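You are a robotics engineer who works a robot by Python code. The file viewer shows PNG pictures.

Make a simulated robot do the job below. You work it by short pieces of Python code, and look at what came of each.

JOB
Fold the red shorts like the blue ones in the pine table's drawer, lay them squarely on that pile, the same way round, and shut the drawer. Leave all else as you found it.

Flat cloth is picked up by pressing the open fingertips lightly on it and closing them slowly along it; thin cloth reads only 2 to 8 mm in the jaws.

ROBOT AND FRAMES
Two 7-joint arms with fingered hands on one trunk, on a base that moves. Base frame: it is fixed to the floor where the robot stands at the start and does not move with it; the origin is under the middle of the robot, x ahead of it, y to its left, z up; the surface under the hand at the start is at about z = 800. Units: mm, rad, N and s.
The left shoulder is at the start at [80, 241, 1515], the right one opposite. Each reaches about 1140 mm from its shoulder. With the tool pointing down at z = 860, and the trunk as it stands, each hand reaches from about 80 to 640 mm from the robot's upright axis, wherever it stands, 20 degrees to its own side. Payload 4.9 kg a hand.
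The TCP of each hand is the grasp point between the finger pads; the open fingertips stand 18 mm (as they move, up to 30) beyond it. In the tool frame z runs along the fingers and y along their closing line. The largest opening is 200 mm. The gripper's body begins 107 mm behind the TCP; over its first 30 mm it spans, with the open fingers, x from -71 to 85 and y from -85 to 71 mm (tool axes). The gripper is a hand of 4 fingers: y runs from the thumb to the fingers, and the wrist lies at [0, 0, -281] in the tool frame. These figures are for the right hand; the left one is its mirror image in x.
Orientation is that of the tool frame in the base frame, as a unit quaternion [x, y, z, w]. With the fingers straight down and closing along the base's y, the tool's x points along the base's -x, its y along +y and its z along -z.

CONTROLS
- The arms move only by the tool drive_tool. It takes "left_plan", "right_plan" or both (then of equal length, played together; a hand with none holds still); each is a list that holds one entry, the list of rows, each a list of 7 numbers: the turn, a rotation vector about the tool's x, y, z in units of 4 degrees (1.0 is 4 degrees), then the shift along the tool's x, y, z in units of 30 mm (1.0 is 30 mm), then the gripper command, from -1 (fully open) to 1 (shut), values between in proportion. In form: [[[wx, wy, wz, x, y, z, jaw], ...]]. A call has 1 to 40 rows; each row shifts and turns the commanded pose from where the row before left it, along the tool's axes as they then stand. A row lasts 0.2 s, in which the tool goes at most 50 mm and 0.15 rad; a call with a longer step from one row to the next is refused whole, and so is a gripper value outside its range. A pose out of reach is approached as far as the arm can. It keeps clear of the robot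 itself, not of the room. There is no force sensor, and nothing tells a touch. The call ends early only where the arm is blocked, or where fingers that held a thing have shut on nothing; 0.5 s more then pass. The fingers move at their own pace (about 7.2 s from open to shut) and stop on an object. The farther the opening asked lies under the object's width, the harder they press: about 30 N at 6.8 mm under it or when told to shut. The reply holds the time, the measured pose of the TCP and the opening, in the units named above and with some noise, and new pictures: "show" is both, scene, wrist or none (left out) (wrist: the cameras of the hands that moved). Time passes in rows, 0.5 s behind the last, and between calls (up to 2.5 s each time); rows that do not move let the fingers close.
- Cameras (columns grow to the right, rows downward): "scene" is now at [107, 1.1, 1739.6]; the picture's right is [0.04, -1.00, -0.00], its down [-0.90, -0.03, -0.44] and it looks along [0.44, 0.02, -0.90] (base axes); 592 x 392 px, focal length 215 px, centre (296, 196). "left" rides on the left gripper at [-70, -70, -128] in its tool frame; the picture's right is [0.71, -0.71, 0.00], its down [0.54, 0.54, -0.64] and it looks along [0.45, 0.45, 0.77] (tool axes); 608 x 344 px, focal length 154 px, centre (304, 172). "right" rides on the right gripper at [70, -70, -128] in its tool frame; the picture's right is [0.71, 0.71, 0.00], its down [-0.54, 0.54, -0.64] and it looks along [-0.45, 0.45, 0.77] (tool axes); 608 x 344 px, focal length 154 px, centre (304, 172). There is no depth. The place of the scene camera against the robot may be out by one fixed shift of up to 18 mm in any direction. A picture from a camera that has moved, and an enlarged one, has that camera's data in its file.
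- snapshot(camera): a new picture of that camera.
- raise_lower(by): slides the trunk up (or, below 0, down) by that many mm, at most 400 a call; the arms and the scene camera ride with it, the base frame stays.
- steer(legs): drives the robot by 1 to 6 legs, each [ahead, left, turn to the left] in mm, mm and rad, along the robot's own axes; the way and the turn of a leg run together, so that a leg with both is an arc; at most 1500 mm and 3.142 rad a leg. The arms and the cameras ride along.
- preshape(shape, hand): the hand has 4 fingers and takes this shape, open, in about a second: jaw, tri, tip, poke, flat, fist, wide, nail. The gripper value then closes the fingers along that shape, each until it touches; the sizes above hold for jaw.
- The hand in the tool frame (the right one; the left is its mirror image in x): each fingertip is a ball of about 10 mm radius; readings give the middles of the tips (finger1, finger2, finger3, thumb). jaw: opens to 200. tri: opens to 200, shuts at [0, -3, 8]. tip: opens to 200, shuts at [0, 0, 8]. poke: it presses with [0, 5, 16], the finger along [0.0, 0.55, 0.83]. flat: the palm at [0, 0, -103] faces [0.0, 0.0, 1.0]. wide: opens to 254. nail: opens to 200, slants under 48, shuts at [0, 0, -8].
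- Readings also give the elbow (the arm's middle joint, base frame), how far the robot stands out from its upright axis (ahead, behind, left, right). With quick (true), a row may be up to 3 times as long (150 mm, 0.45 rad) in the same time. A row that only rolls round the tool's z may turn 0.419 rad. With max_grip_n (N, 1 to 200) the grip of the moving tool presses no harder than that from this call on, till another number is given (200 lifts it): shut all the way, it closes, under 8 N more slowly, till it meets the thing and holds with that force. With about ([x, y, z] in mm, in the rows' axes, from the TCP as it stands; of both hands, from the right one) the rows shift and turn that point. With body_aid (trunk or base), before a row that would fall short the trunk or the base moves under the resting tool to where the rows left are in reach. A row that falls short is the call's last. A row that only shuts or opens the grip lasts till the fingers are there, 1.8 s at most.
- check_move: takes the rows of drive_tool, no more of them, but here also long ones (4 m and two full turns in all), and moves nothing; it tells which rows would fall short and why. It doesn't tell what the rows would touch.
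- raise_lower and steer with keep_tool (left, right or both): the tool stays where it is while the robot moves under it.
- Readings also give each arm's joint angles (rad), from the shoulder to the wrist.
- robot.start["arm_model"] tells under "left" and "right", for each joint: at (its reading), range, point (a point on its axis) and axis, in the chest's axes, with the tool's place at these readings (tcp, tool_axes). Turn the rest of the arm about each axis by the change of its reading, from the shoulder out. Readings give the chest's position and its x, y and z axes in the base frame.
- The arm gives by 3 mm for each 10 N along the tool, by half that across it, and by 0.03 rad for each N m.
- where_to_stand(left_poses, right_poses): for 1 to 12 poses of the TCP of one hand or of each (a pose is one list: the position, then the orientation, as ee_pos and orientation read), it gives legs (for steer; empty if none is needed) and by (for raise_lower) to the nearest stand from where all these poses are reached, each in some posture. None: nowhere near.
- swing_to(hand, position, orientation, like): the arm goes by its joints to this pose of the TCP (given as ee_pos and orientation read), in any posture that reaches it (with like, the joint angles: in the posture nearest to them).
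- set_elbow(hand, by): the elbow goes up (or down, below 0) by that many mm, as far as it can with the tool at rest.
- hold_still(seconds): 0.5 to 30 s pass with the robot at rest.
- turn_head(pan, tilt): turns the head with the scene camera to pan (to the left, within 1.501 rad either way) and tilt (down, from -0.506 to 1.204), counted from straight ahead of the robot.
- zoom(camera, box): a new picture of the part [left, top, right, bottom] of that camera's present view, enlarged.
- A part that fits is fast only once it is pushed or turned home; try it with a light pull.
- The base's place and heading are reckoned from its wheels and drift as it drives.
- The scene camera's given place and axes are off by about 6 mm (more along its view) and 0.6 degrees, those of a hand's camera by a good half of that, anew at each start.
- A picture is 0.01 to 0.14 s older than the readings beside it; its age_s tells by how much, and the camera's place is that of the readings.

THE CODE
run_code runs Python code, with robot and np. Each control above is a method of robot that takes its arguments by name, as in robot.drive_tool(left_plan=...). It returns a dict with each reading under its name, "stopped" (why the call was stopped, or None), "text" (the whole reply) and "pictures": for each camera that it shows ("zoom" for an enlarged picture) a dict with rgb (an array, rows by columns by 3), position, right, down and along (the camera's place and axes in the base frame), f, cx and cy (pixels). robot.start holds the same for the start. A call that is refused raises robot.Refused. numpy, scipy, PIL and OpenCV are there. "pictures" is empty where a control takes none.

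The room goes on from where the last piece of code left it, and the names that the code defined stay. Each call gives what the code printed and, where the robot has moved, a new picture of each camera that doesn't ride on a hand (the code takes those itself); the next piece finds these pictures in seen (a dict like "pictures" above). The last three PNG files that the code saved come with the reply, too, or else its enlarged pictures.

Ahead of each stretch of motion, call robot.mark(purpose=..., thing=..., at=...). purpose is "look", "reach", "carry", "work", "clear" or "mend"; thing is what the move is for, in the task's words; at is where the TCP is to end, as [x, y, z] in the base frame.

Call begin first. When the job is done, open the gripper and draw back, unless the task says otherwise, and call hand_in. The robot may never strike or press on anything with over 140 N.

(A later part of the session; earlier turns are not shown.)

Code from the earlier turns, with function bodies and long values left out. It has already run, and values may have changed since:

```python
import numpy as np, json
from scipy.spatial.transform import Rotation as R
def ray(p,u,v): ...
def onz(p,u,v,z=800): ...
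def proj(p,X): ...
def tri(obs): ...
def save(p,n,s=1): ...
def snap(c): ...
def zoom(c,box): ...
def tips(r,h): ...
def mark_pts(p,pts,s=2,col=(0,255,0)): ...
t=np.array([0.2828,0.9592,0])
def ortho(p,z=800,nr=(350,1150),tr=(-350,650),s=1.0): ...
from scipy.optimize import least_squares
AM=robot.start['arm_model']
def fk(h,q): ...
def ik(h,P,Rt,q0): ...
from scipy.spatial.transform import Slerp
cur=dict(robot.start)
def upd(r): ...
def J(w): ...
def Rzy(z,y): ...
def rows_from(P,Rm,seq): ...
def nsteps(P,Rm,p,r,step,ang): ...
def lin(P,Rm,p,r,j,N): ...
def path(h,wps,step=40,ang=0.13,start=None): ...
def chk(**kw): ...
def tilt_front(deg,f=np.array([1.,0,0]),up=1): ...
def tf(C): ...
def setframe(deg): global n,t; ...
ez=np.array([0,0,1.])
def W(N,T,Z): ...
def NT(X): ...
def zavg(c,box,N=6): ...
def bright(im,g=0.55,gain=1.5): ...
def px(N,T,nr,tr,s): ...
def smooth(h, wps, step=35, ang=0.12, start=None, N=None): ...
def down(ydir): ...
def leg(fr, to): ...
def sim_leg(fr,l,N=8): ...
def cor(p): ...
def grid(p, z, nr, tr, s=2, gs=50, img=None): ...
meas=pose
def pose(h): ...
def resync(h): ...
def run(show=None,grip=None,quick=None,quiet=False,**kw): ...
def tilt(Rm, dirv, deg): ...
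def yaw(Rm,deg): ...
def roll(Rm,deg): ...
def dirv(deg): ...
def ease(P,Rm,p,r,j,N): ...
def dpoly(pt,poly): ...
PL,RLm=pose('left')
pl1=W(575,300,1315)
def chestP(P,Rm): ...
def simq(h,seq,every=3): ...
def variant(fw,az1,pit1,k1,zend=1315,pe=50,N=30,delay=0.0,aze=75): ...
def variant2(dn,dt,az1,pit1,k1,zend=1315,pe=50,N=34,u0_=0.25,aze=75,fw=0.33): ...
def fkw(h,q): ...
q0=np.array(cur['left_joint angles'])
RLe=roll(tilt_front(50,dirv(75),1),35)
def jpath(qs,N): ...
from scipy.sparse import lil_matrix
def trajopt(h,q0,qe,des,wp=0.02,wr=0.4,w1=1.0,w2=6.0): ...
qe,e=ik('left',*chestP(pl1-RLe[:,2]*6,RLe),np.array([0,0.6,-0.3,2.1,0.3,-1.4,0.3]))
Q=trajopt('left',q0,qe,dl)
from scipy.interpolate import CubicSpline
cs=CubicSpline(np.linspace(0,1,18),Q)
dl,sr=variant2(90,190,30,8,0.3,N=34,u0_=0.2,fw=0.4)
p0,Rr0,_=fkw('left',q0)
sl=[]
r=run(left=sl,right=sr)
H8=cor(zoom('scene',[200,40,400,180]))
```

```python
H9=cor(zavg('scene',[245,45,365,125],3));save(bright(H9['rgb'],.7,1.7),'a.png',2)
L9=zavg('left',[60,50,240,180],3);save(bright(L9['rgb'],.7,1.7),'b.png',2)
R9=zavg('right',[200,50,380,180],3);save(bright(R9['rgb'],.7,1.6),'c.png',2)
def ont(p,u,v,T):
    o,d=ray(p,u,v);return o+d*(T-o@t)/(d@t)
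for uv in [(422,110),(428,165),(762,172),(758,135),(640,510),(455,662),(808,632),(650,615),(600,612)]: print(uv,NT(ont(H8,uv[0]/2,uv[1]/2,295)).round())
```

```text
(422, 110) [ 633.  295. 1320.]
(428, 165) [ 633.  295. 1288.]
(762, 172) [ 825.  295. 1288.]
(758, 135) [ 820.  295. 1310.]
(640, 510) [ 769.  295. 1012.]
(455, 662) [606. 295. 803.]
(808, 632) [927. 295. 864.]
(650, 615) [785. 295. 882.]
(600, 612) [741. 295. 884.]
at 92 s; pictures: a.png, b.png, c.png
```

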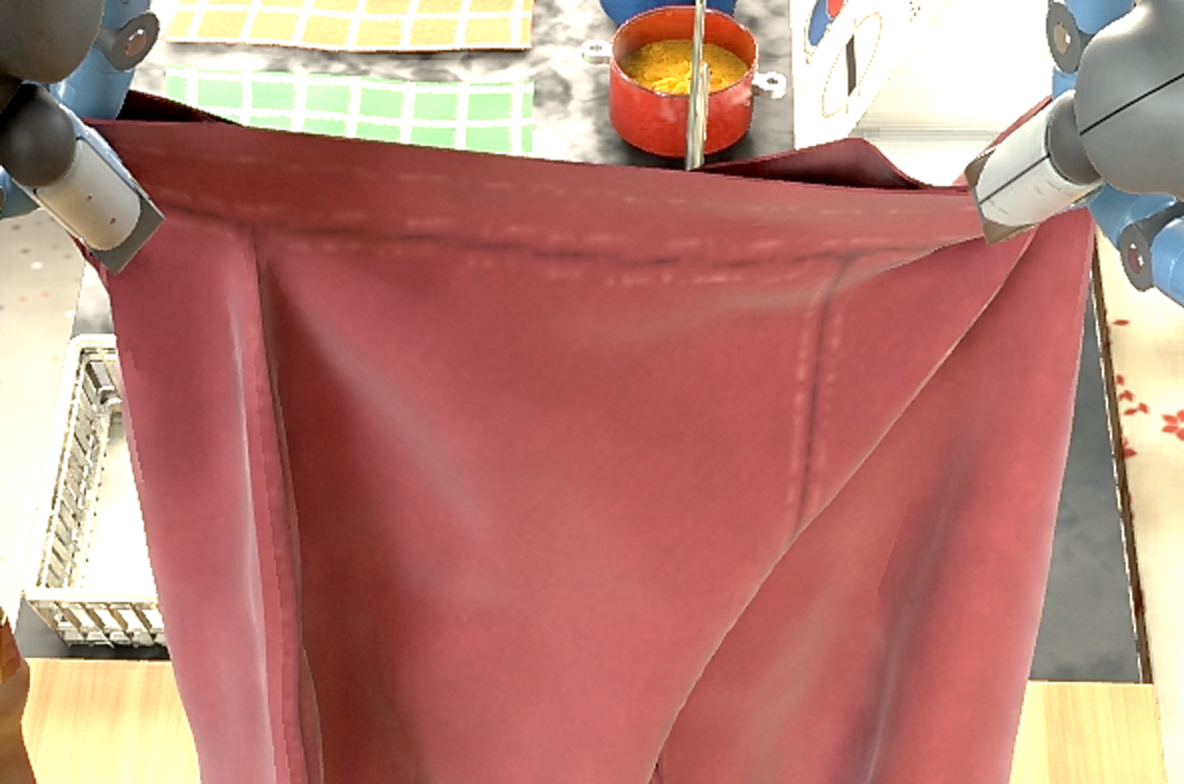

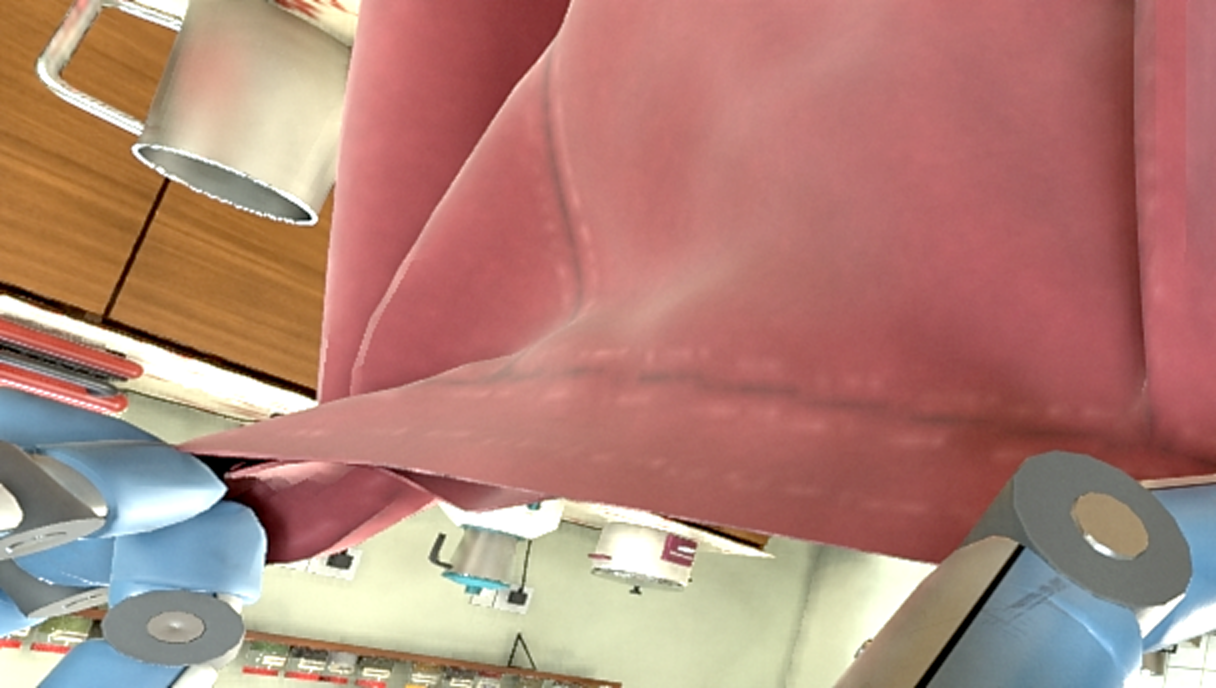

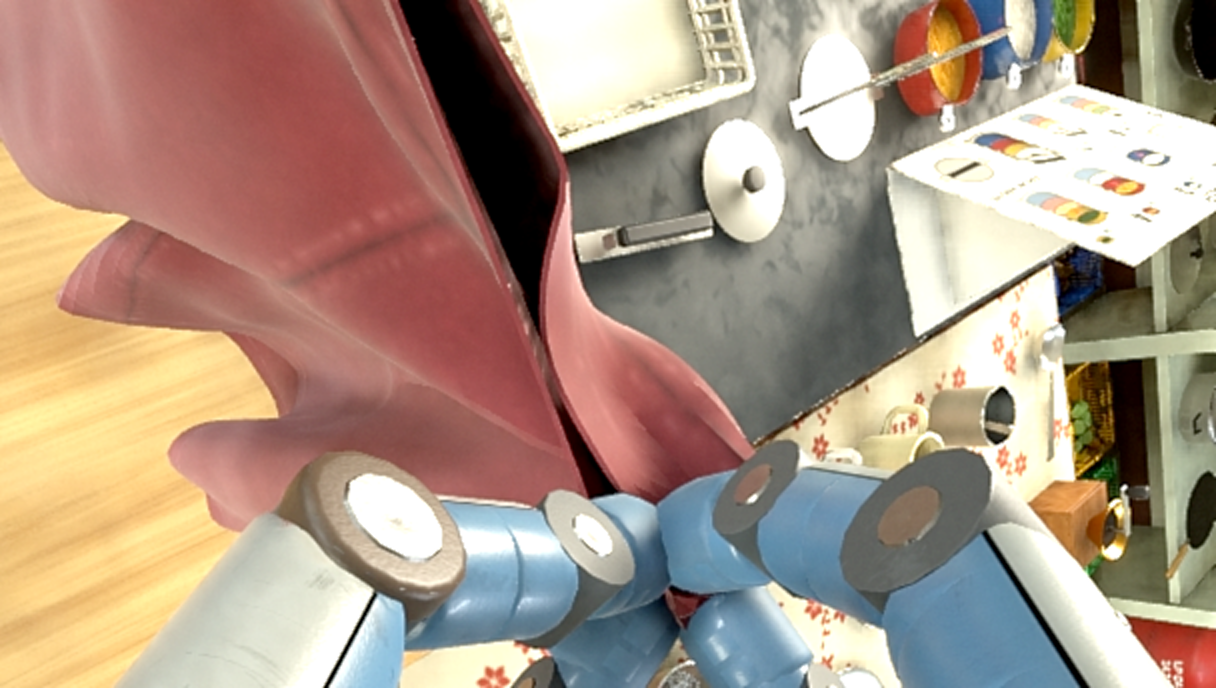

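```python
def duo(plA,prA,plB,prB,Ls,Rs,N,jl=1,jr=1,sag=12,lift=0):
    # both pinch points; the line between them turns on a sphere. Ls,Rs: (keys, rotations)
    dA=plA-prA;dB=plB-prB;a,b=np.linalg.norm(dA),np.linalg.norm(dB);ua,ub=dA/a,dB/b;om=np.arccos(np.clip(ua@ub,-1,1))
    SL=Slerp(Ls[0],R.from_matrix(np.array(Ls[1])));SR=Slerp(Rs[0],R.from_matrix(np.array(Rs[1])))
    sl=[];sr=[]
    for k in range(1,N+1):
        u=k/N;s=min(1,0.4*u+0.6*u*u*(3-2*u))
        dd=(np.sin((1-s)*om)*ua+np.sin(s*om)*ub)/np.sin(om) if om>1e-3 else ua
        d=dd*(a*(1-s)+b*s-sag*np.sin(np.pi*s));m=(plA+prA)/2*(1-s)+(plB+prB)/2*s+ez*lift*np.sin(np.pi*s)
        A=SL(s).as_matrix();B=SR(s).as_matrix()
        sl.append((m+d/2-A[:,2]*6,A,jl));sr.append((m-d/2-B[:,2]*6,B,jr))
    return sl,sr
def pin(h):
    P,Rm=pose(h);return P+Rm[:,2]*6
RL3=roll(tilt_front(5,dirv(38),1),-45)
RLn=pose('left')[1];RRn=pose('right')[1]
sl,sr=duo(pin('left'),pin('right'),W(800,255,1072),W(830,290,1395),([0,.5,1],[RLn,roll(tilt_front(32,dirv(45),1),-10),RL3]),([0,1],[RRn,RRn]),18,lift=15)
print(chk(left=sl,right=sr));simq('left',sl)
```

```text
every row is in reach
left fingertips at the last pose, as now bent (base frame): [[842.0, 0.0, 1080.0], [835.0, 17.0, 1082.0], [834.0, 16.0, 1064.0], [842.0, -2.0, 1062.0]]
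right fingertips at the last pose, as now bent (base frame): [[871.0, 41.0, 1404.0], [890.0, 35.0, 1403.0], [879.0, 25.0, 1391.0], [867.0, 31.0, 1395.0]]
0 [-0.53  0.71  0.59  2.06 -0.14 -1.99 -1.04] 0.0
3 [-0.6   0.65  0.73  2.07  0.02 -1.93 -0.94] 0.0
6 [-0.72  0.54  0.92  2.06  0.27 -1.81 -0.8 ] 0.0
9 [-0.9   0.42  1.12  1.99  0.54 -1.59 -0.66] 0.0
12 [-1.14  0.31  1.3   1.87  0.81 -1.32 -0.55] 0.0
15 [-1.34  0.27  1.44  1.74  1.03 -1.11 -0.56] 0.0
17 [-1.41  0.27  1.49  1.68  1.12 -1.05 -0.59] 0.0
at 92 s; pictures: scene
```

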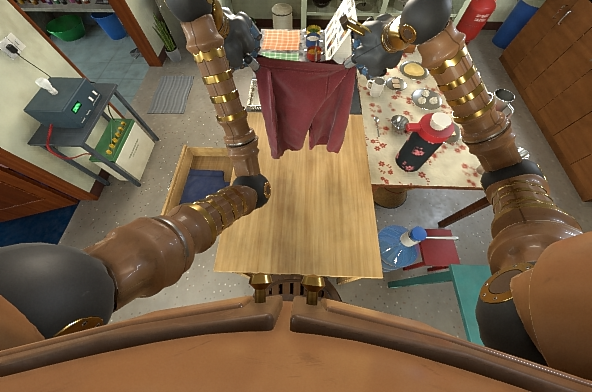

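```python
robot.mark(purpose='work',thing='red shorts (shift the left pinch to the side seam)',at=sl[-1][0].tolist())
r=run(left=sl,right=sr)
```

```text
left NT [ 796.78  250.82 1072.9 ] err [ 1.49 -0.5   0.38] rot err 0.006 w 25.6 q [-1.014, 0.082, 0.909, 1.689, 1.237, -0.852, -0.487]
right NT [ 829.92  284.37 1400.3 ] err [-1.18 -1.53  1.06] rot err 0.005 w 16.6 q [0.62, 1.169, -1.044, 2.1, 0.759, -1.719, 2.091]
t 97.3 rows 18
at 98 s; pictures: scene
```

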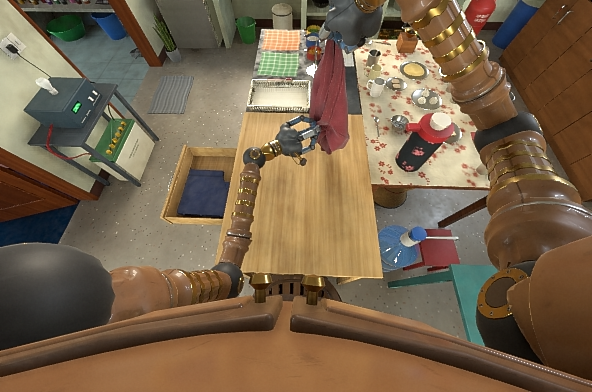

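```python
H7=cor(zoom('scene',[275,95,365,160]));save(bright(H7['rgb'],.7,1.6),'a.png',2)
L7=zoom('left',[130,40,420,220]);save(bright(L7['rgb'],.6,1.7),'b.png',2)
R8=snap('right');save(bright(R8['rgb'],.7,1.5),'c.png',2)
```

```text
at 100 s; pictures: a.png, b.png, c.png
```

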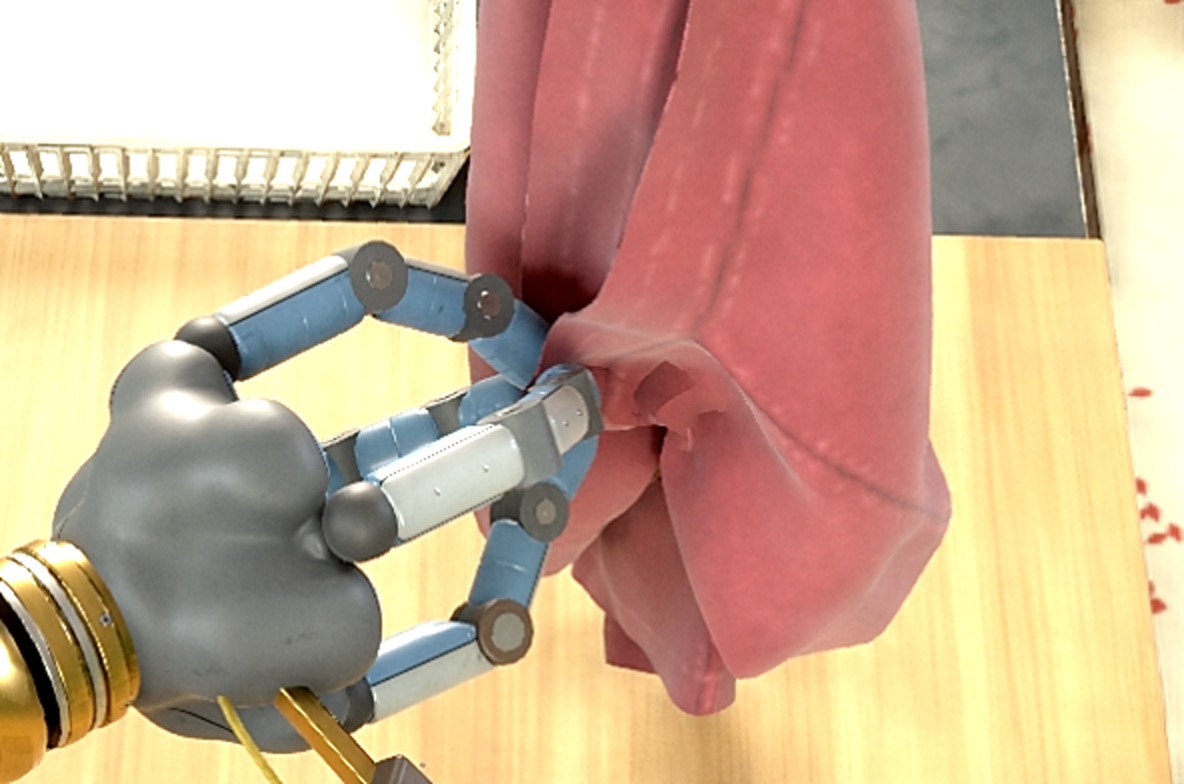

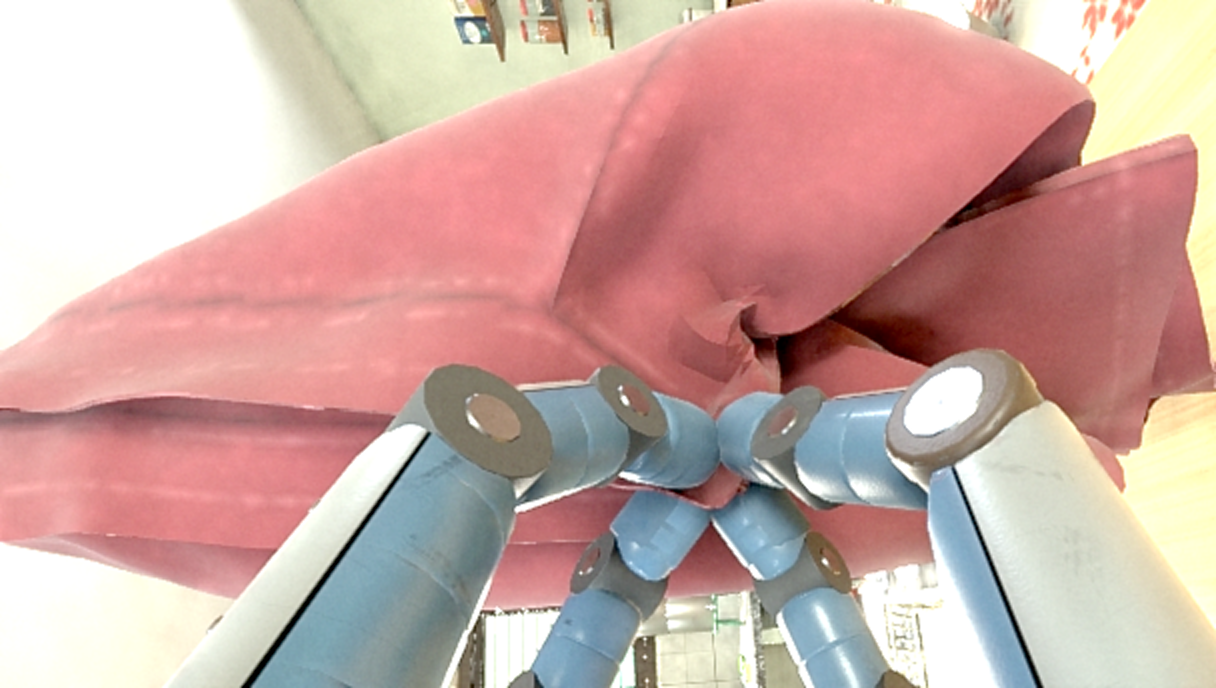

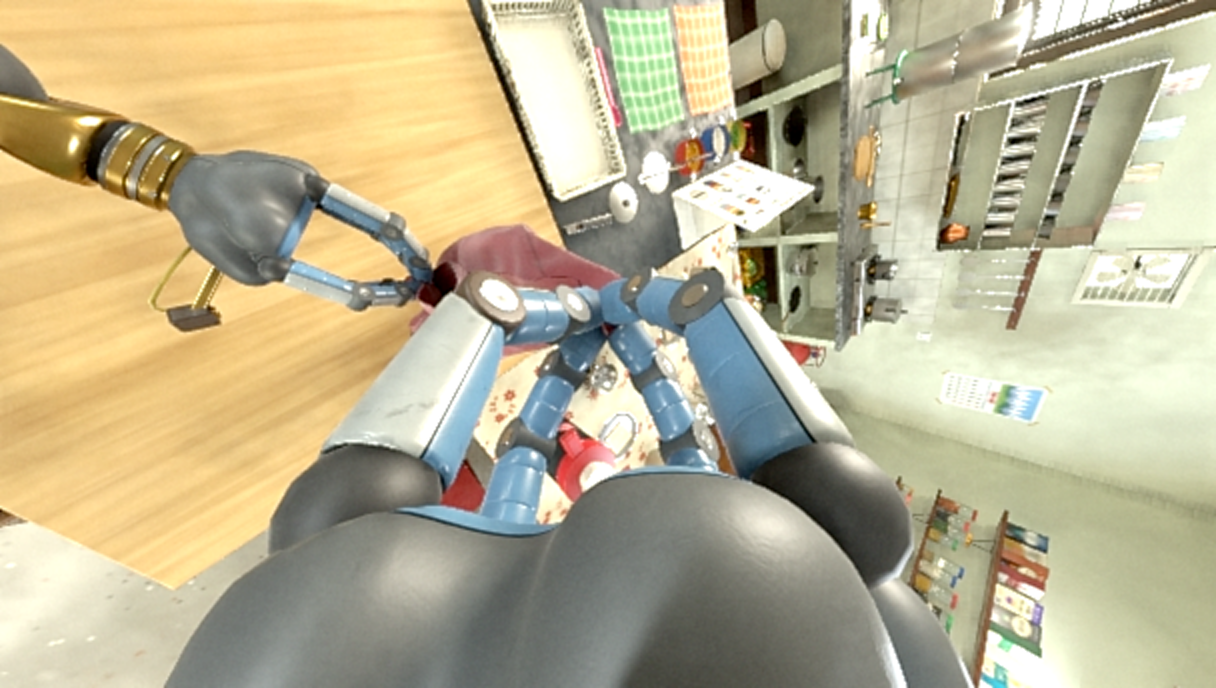

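```python
X,e=tri([(H7,697/2,335/2),(L7,555/2,305/2)]);print('seam',NT(X),e)
P,Rm=pose('left')
seq=[(P,Rm,J(36))]+smooth('left',[(P-Rm[:,2]*22+ez*2,Rm,J(36),9),(P-Rm[:,2]*32+ez*35-dirv(128)*8,Rm,J(36),14)])
robot.mark(purpose='reach',thing='red shorts (waistband at the side seam)',at=(X-Rm[:,2]*25).tolist())
r=run(left=seq)
```

```text
seam [ 843.81  241.02 1115.79] [array([3.5, 2.4]), array([-0.9,  4.8])]
left NT [ 776.23  224.67 1110.8 ] err [ 1.14 -0.72  0.49] rot err 0.006 w 36.2 q [-1.016, -0.002, 0.887, 1.843, 1.203, -0.852, -0.344]
t 102.2 rows 7
at 103 s; pictures: scene
```

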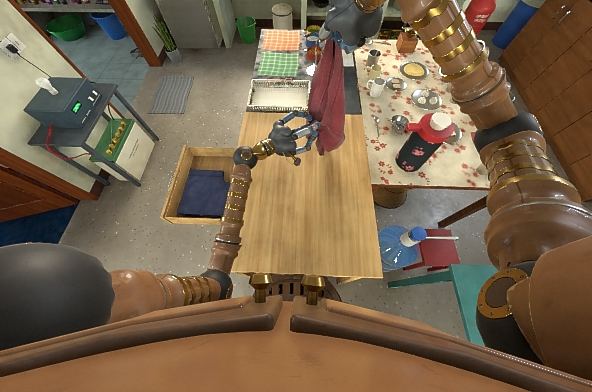

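```python
H7=cor(zoom('scene',[285,100,355,146]));save(bright(H7['rgb'],.7,1.6),'a.png',2)
L7=zoom('left',[200,70,400,200]);save(bright(L7['rgb'],.6,1.7),'b.png',2)
R8=zoom('right',[170,100,280,170]);save(bright(R8['rgb'],.7,1.5),'c.png',2)
```

```text
at 106 s; pictures: a.png, b.png, c.png
```

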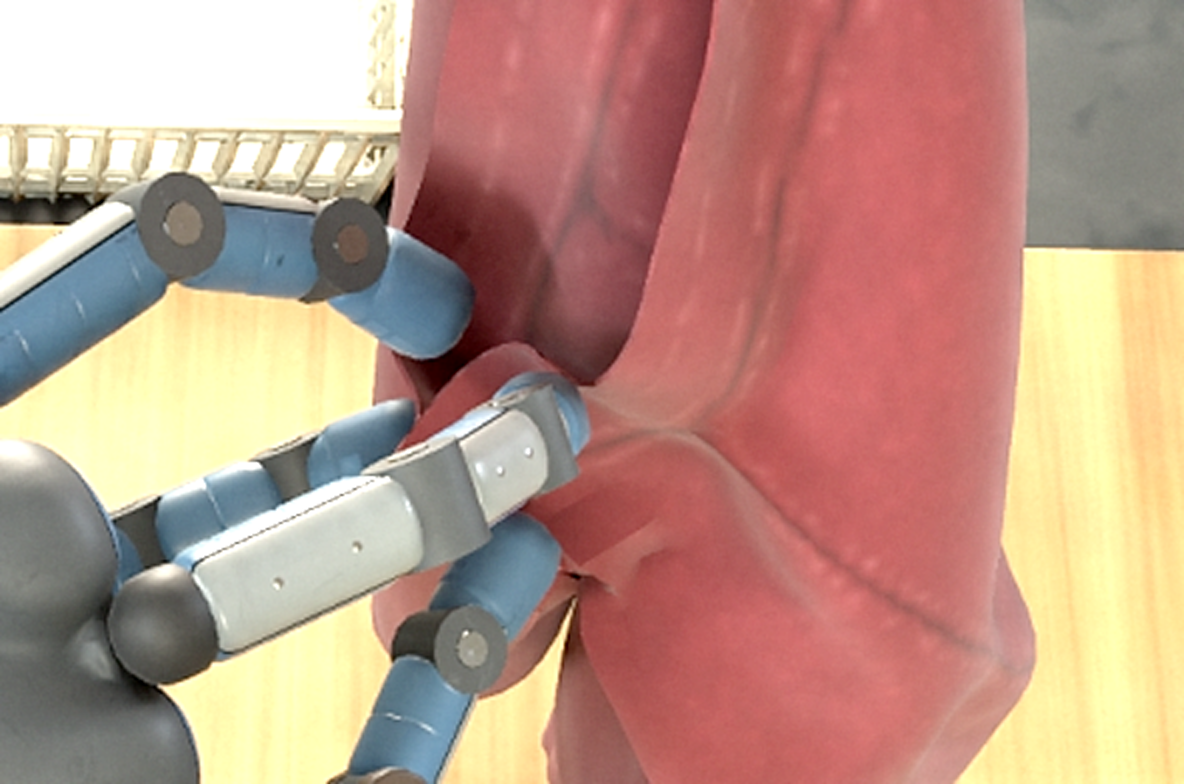

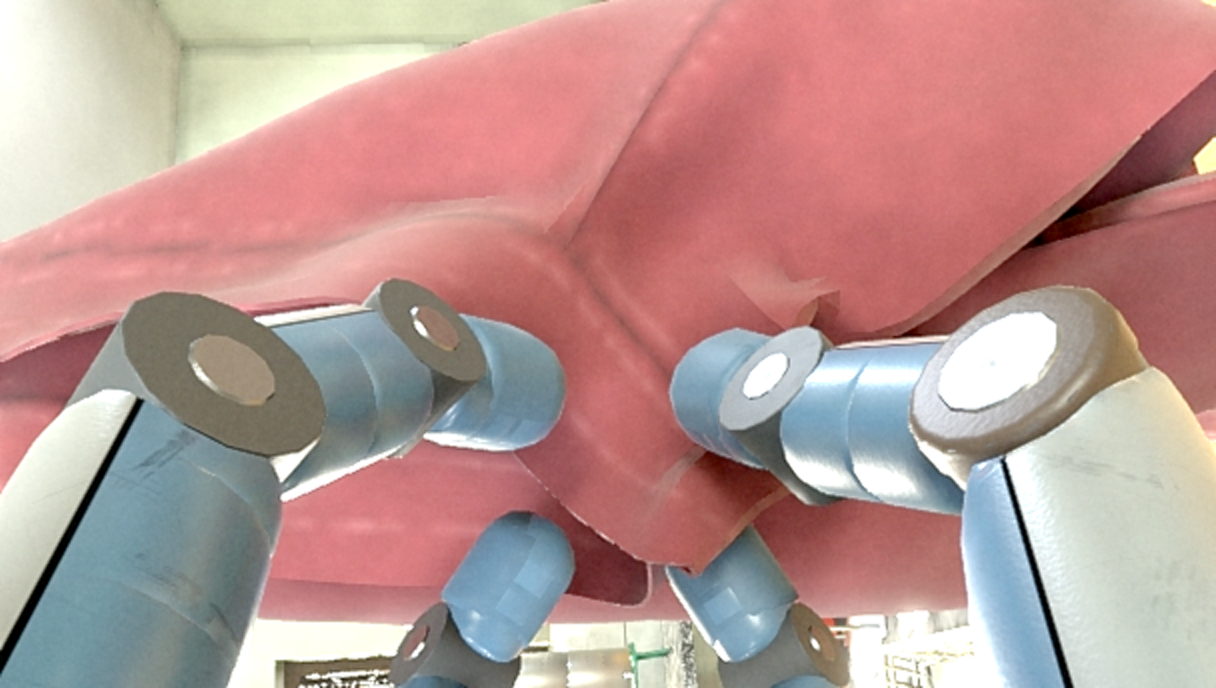

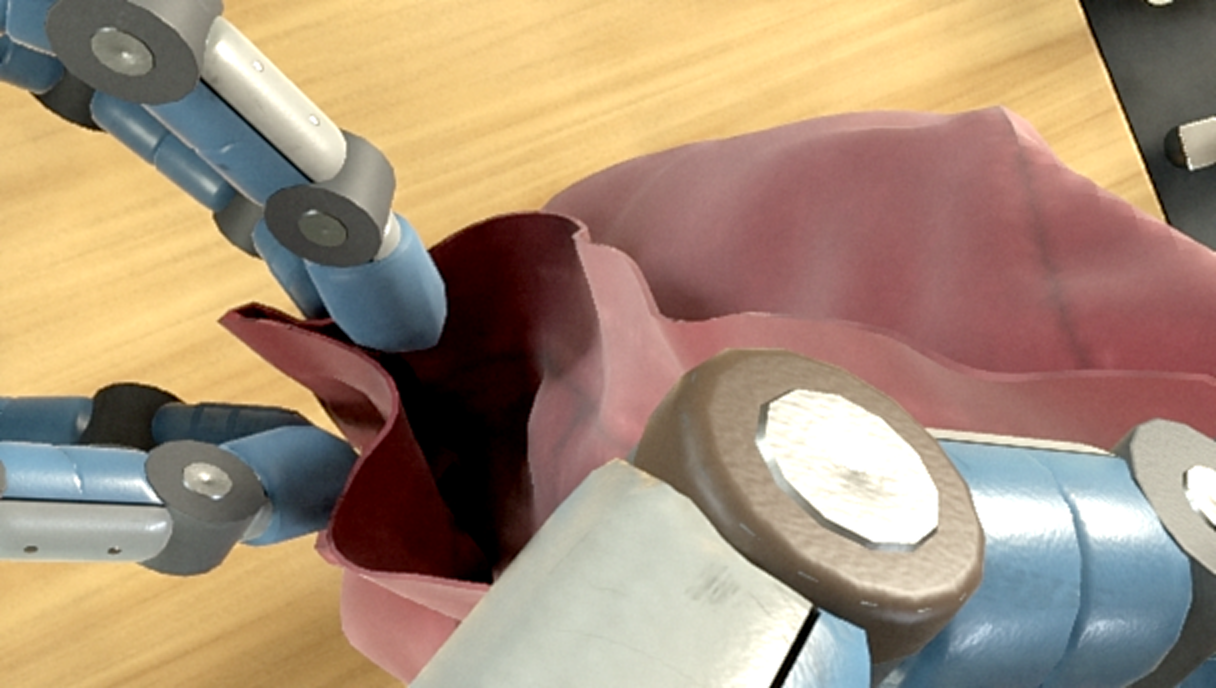

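```python
P,Rm=pose('left')
r=run(left=path('left',[(P-Rm[:,2]*42,Rm,J(36),12)]))
```

```text
left NT [ 742.6   199.22 1114.5 ] err [ 0.48 -0.41  0.53] rot err 0.006 w 36.2 q [-0.997, -0.101, 0.874, 1.915, 1.264, -0.838, -0.325]
t 106.9 rows 4
at 107 s; pictures: scene
```

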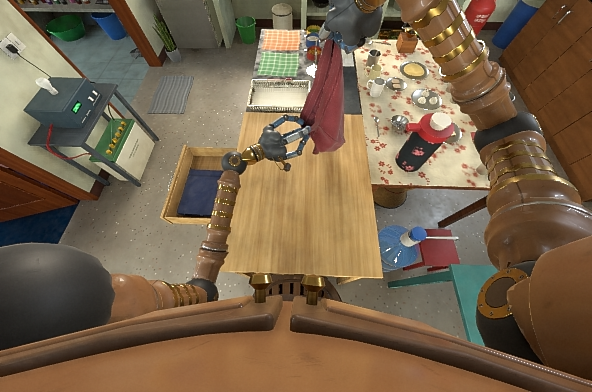

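```python
H7=cor(zoom('scene',[285,100,355,146]));save(bright(H7['rgb'],.7,1.6),'a.png',2)
L7=zoom('left',[220,70,380,160]);save(bright(L7['rgb'],.6,1.7),'b.png',2)
R8=zoom('right',[170,100,280,170]);save(bright(R8['rgb'],.7,1.5),'c.png',2)
```

```text
at 109 s; pictures: a.png, b.png, c.png
```

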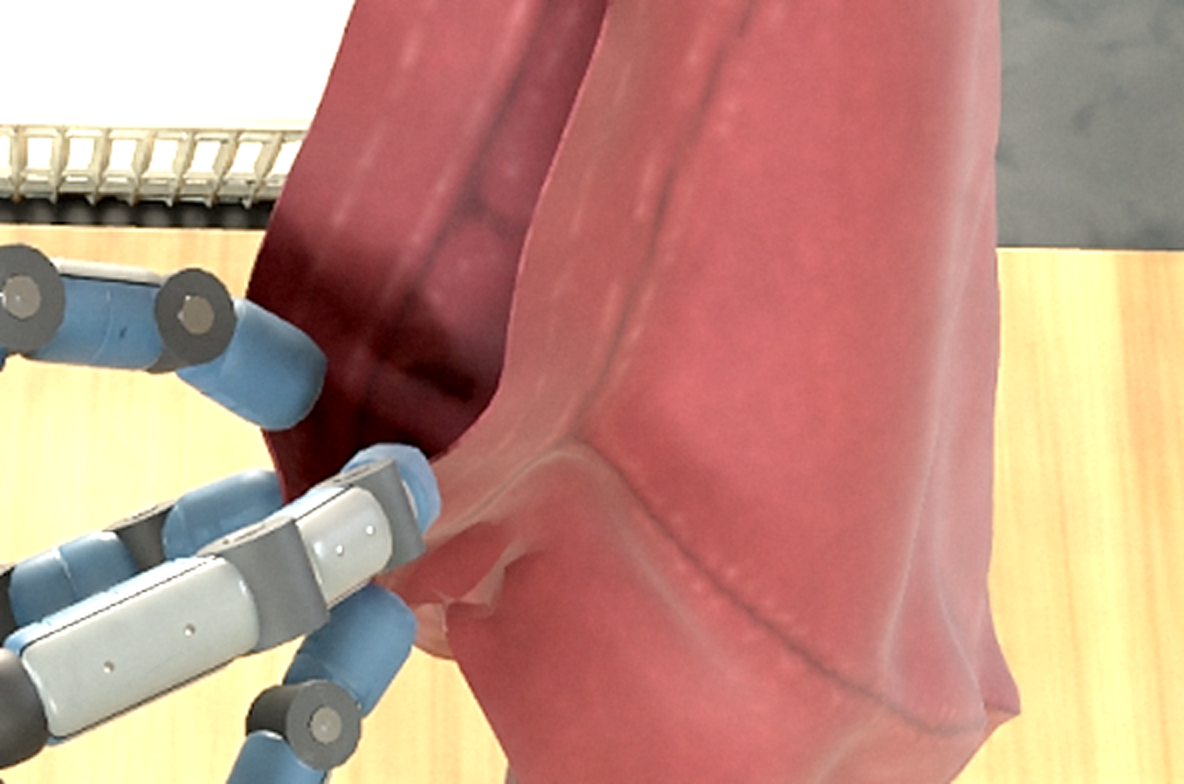

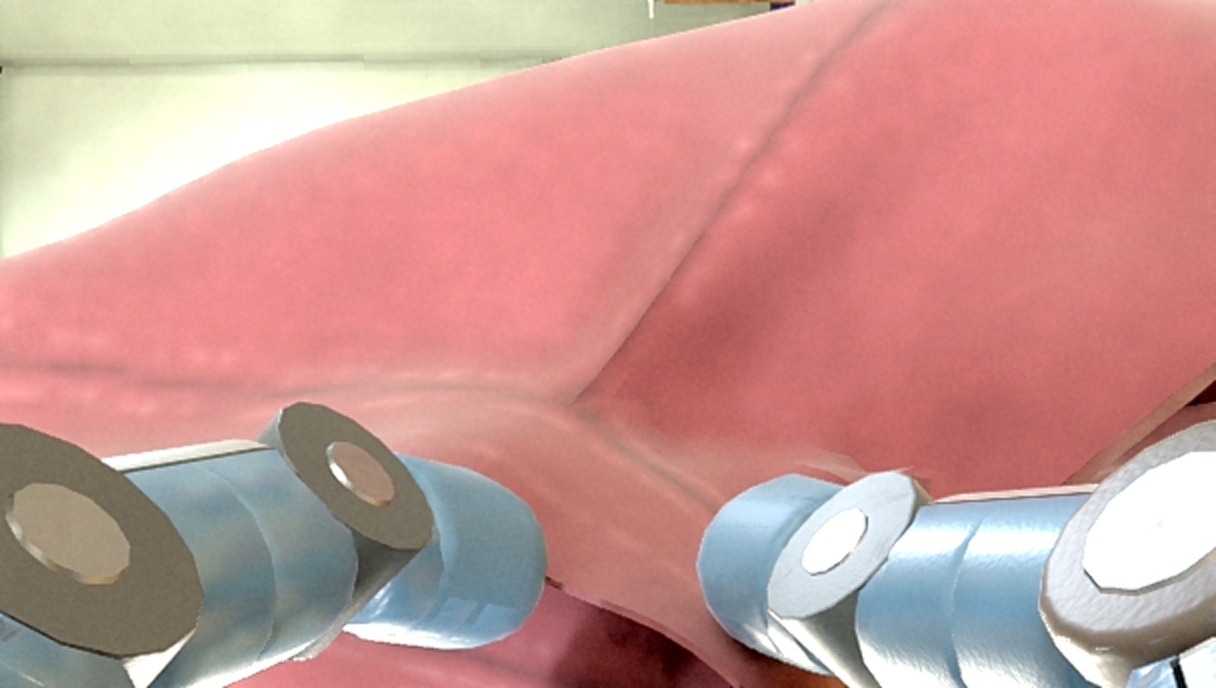

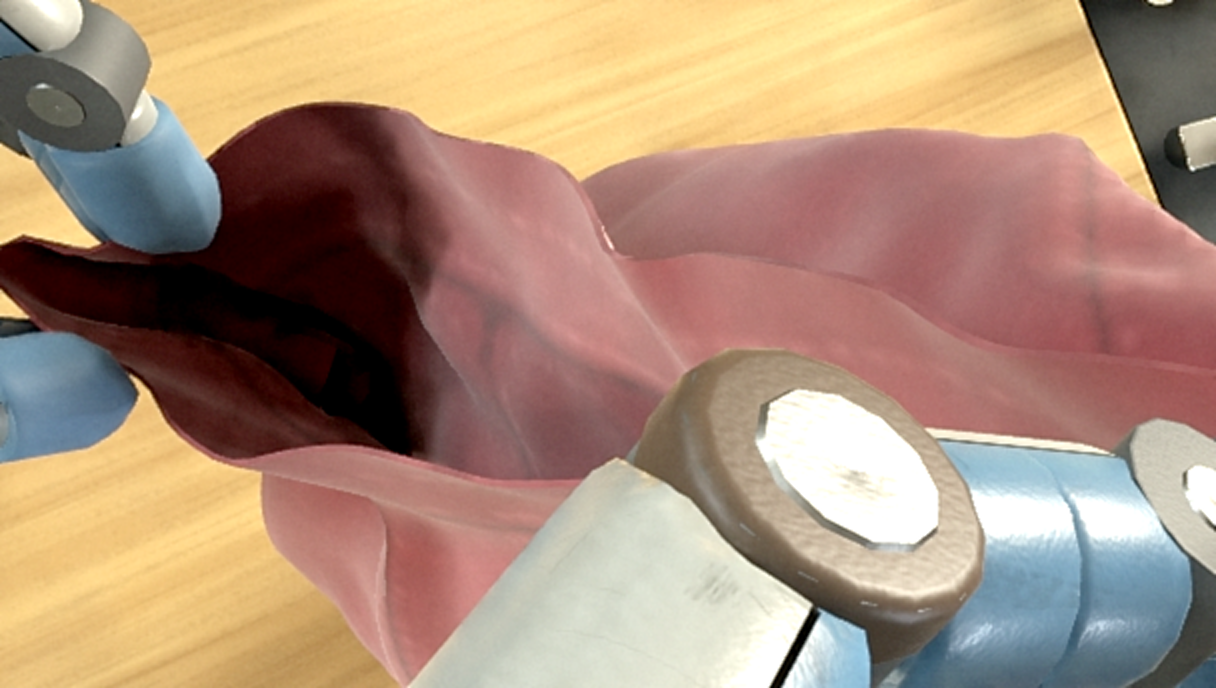

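```python
La=zavg('left',[260,130,380,215],3);save(bright(La['rgb'],.6,1.7),'a.png',2)
Ra=zavg('right',[130,95,220,150],3);save(bright(Ra['rgb'],.6,1.6),'b.png',2)
Ha=cor(zavg('scene',[280,112,325,145],3));save(bright(Ha['rgb'],.6,1.6),'c.png',2)
print(cur['left_fingertips'])
```

```text
[[-27.5, 0.1, 7.5], [0.2, 27.6, 8.3], [27.4, -0.3, 8.4], [-0.1, -26.9, 7.9]]
at 109 s; pictures: a.png, b.png, c.png
```

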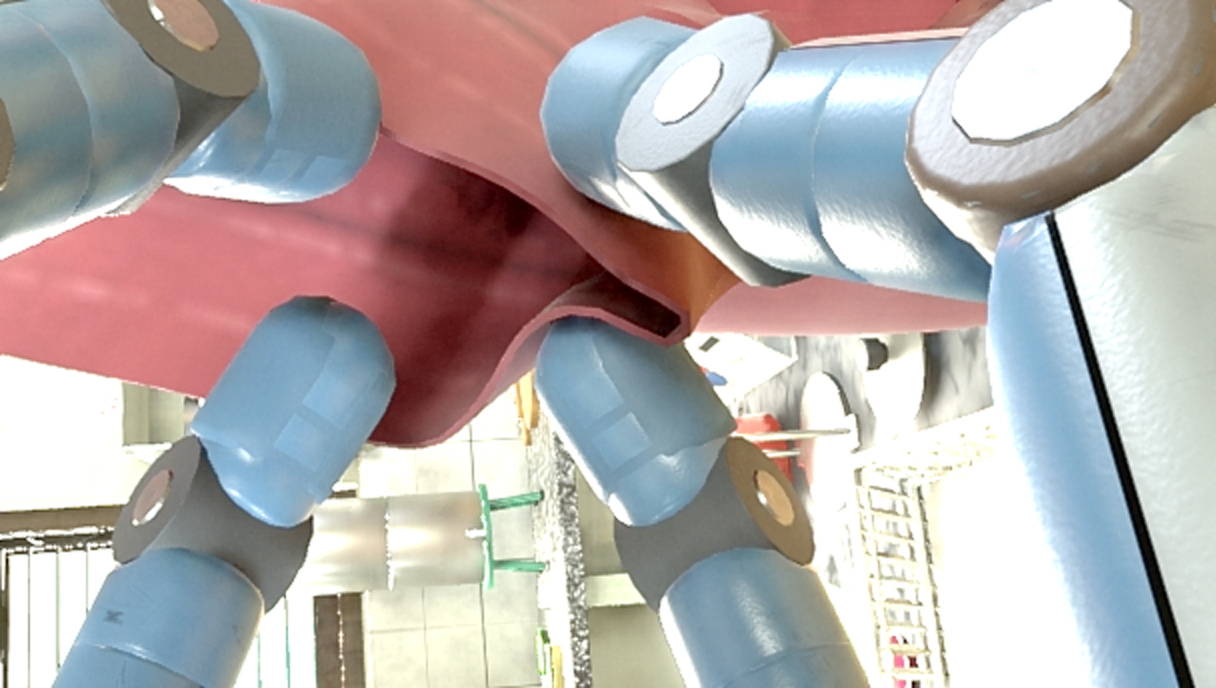

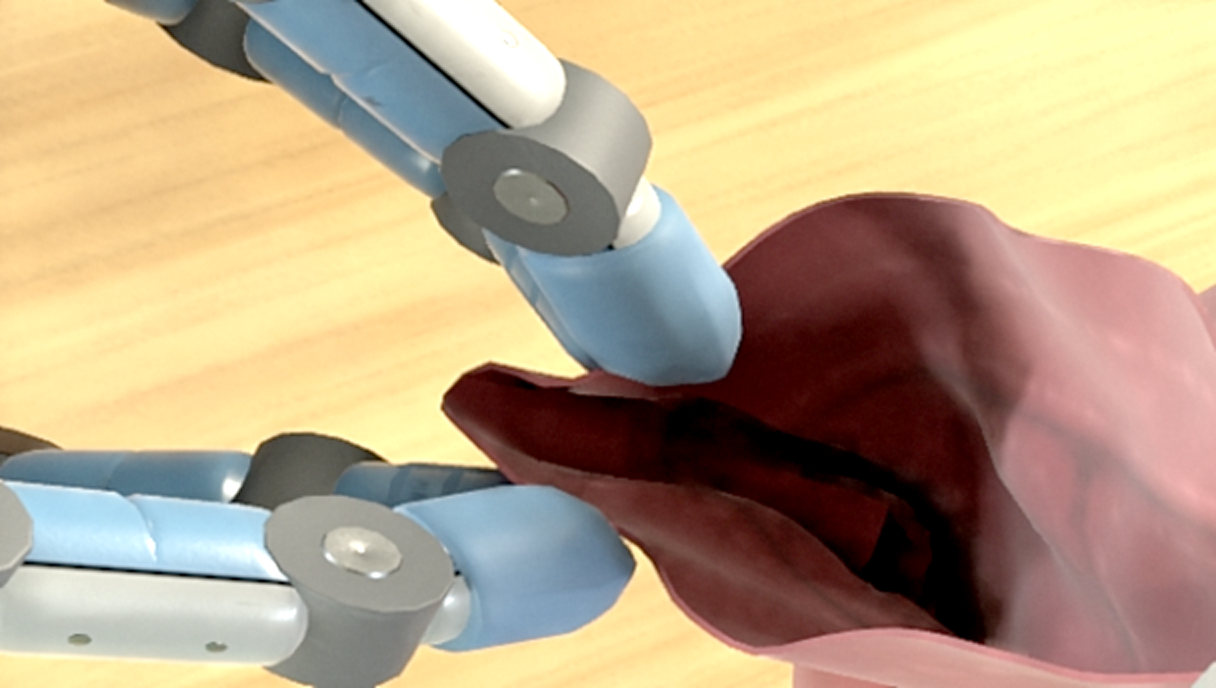

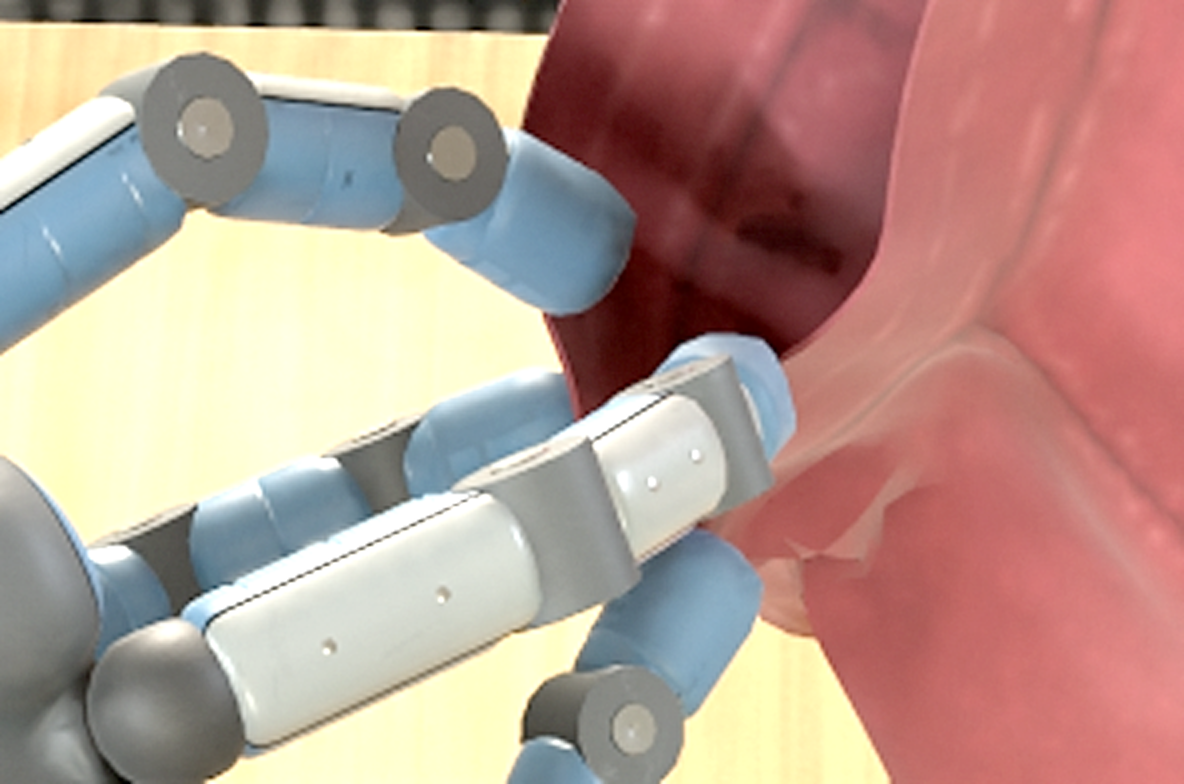

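```python
P,Rm=pose('left')
robot.mark(purpose='clear',thing='red shorts',at=P.tolist())
r=run(left=[(P,Rm,J(70))])
```

```text
left NT [ 743.45  198.85 1114.6 ] err [ 1.32 -0.78  0.63] rot err 0.006 w 70.0 q [-0.998, -0.103, 0.873, 1.916, 1.265, -0.836, -0.325]
t 110.3 rows 1
at 111 s; pictures: scene
```

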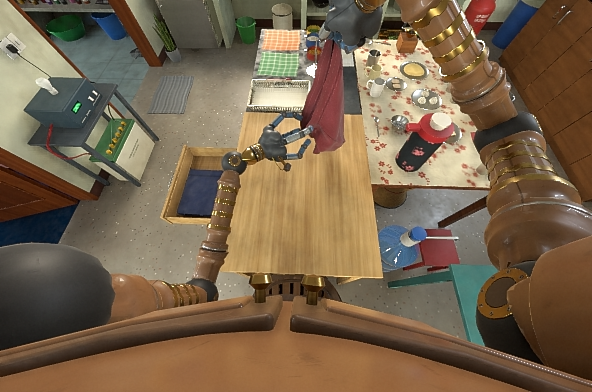

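```python
H7=cor(zoom('scene',[285,100,355,146]));save(bright(H7['rgb'],.7,1.6),'a.png',2)
L7=zoom('left',[210,70,400,200]);save(bright(L7['rgb'],.6,1.7),'b.png',2)
R8=zoom('right',[150,100,280,175]);save(bright(R8['rgb'],.7,1.5),'c.png',2)
```

```text
at 112 s; pictures: a.png, b.png, c.png
```

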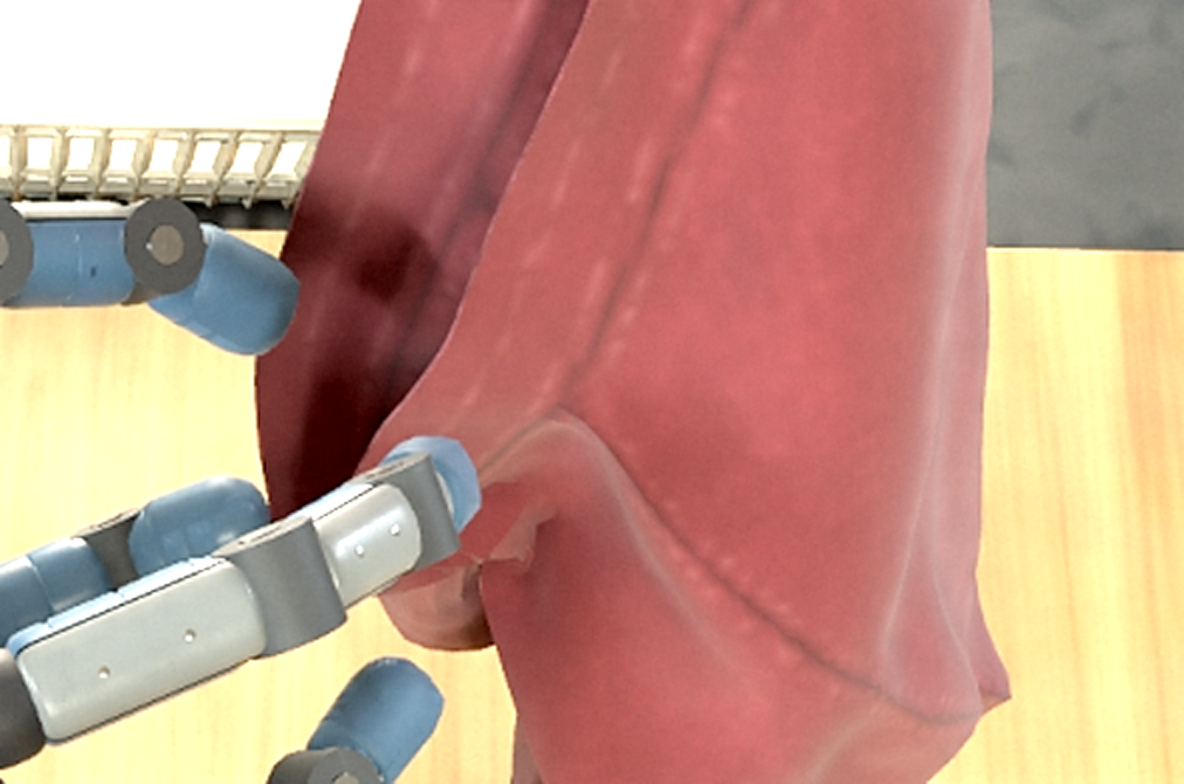

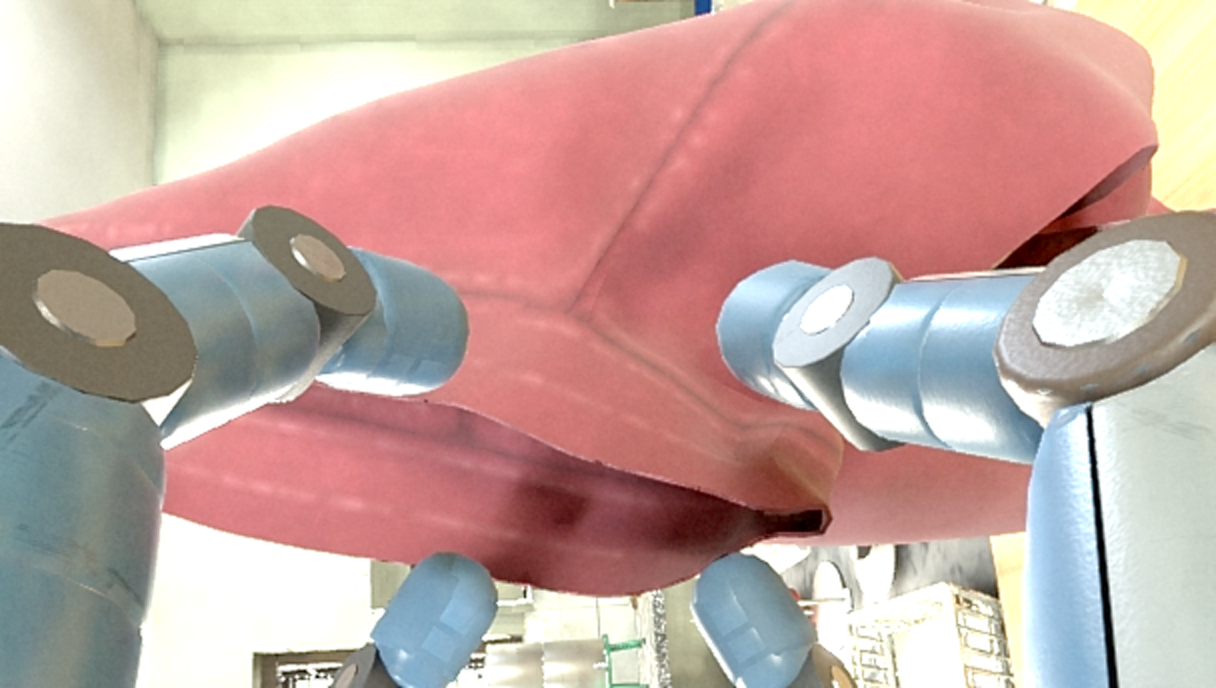

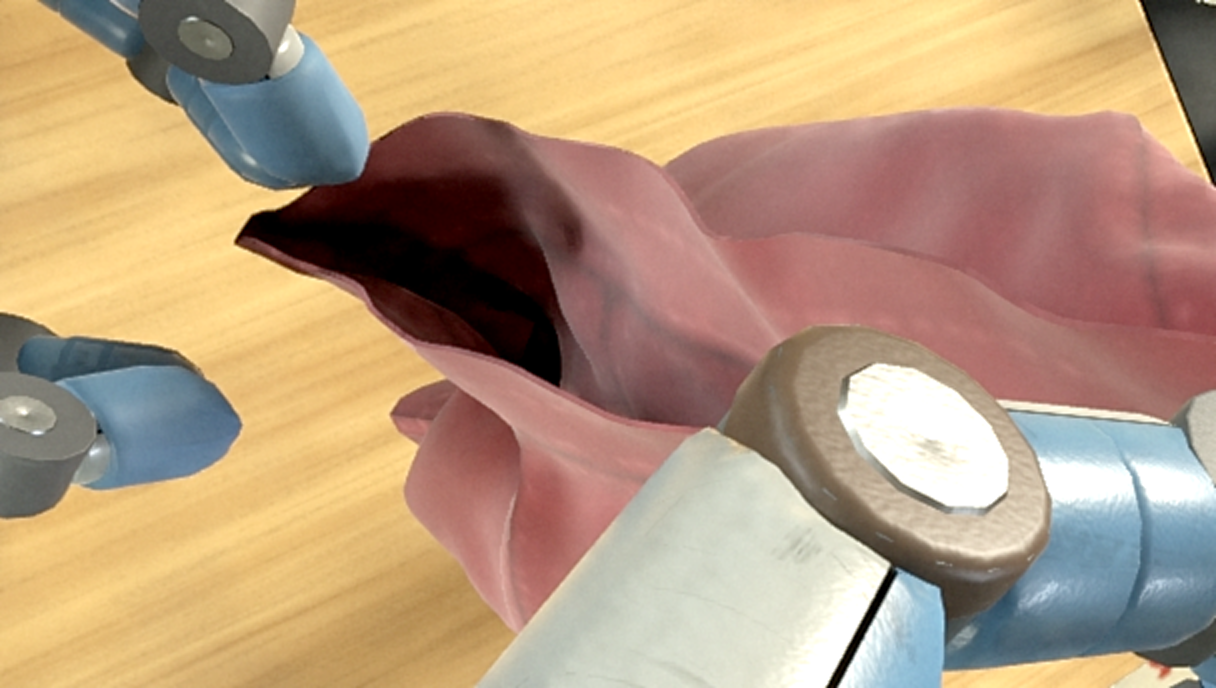

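```python
Pm,Rm=meas('left')
Xj,e=tri([(H7,560/2,405/2),(L7,572/2,312/2)]);print('junction',NT(Xj),e)
Hp=[(588,0),(520,170),(460,320),(425,378),(380,425),(355,470)]
Rp=[(700,428),(620,420),(520,370),(420,345),(370,300),(340,280),(240,240)]
E=[]
for u,v in [(330,390),(430,400),(480,412),(520,430),(560,448),(620,467),(700,490),(780,510),(825,520)]:
    o,d=ray(L7,u/2,v/2);ss=np.arange(140,260,1.)
    e=[dpoly(proj(H7,o+s*d),Hp)**2*(u<650)+dpoly(proj(R8,o+s*d),Rp)**2 for s in ss];s=ss[np.argmin(e)]
    X=o+s*d;E.append(X);print((u,v),NT(X).round(),round(np.sqrt(min(e)),1),'to junction',round(np.linalg.norm(X-Xj)),'to right pinch',round(np.linalg.norm(X-pin('right'))))
Hq=[(360,0),(300,200),(262,330),(258,400),(270,500)];Rq=[(715,235),(660,165),(590,145),(510,122),(440,112),(375,140),(310,190)]
for u,v in [(170,512),(300,545),(430,560),(520,583),(620,596),(700,578)]:
    o,d=ray(L7,u/2,v/2);ss=np.arange(140,300,1.)
    e=[dpoly(proj(H7,o+s*d),Hq)**2+dpoly(proj(R8,o+s*d),Rq)**2 for s in ss];s=ss[np.argmin(e)]
    X=o+s*d;print('other wall',(u,v),NT(X).round(),round(np.sqrt(min(e)),1))
print([NT(x).round() for x in tips(cur,'left')])
```

```text
junction [ 802.18  232.95 1117.63] [array([3.8, 3. ]), array([-1.3,  4.2])]
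(330, 390) [ 788.  238. 1179.] 5.6 to junction 63 to right pinch 226
(430, 400) [ 782.  233. 1153.] 8.6 to junction 41 to right pinch 253
(480, 412) [ 777.  229. 1141.] 7.4 to junction 35 to right pinch 267
(520, 430) [ 770.  225. 1131.] 5.8 to junction 35 to right pinch 278
(560, 448) [ 765.  224. 1122.] 7.7 to junction 38 to right pinch 288
(620, 467) [ 759.  222. 1109.] 8.8 to junction 45 to right pinch 303
(700, 490) [ 751.  216. 1092.] 0.2 to junction 60 to right pinch 322
(780, 510) [ 744.  211. 1076.] 0.2 to junction 75 to right pinch 340
(825, 520) [ 741.  209. 1067.] 0.2 to junction 83 to right pinch 350
other wall (170, 512) [ 753.  217. 1207.] 39.8
other wall (300, 545) [ 756.  270. 1196.] 12.6
other wall (430, 560) [ 750.  275. 1161.] 11.7
other wall (520, 583) [ 741.  269. 1135.] 5.3
other wall (620, 596) [ 732.  245. 1109.] 0.4
other wall (700, 578) [ 734.  236. 1090.] 1.7
[array([ 771.,  180., 1145.]), array([ 733.,  230., 1145.]), array([ 728.,  228., 1082.]), array([ 768.,  177., 1082.])]
at 112 s; pictures: none, as the robot has not moved
```

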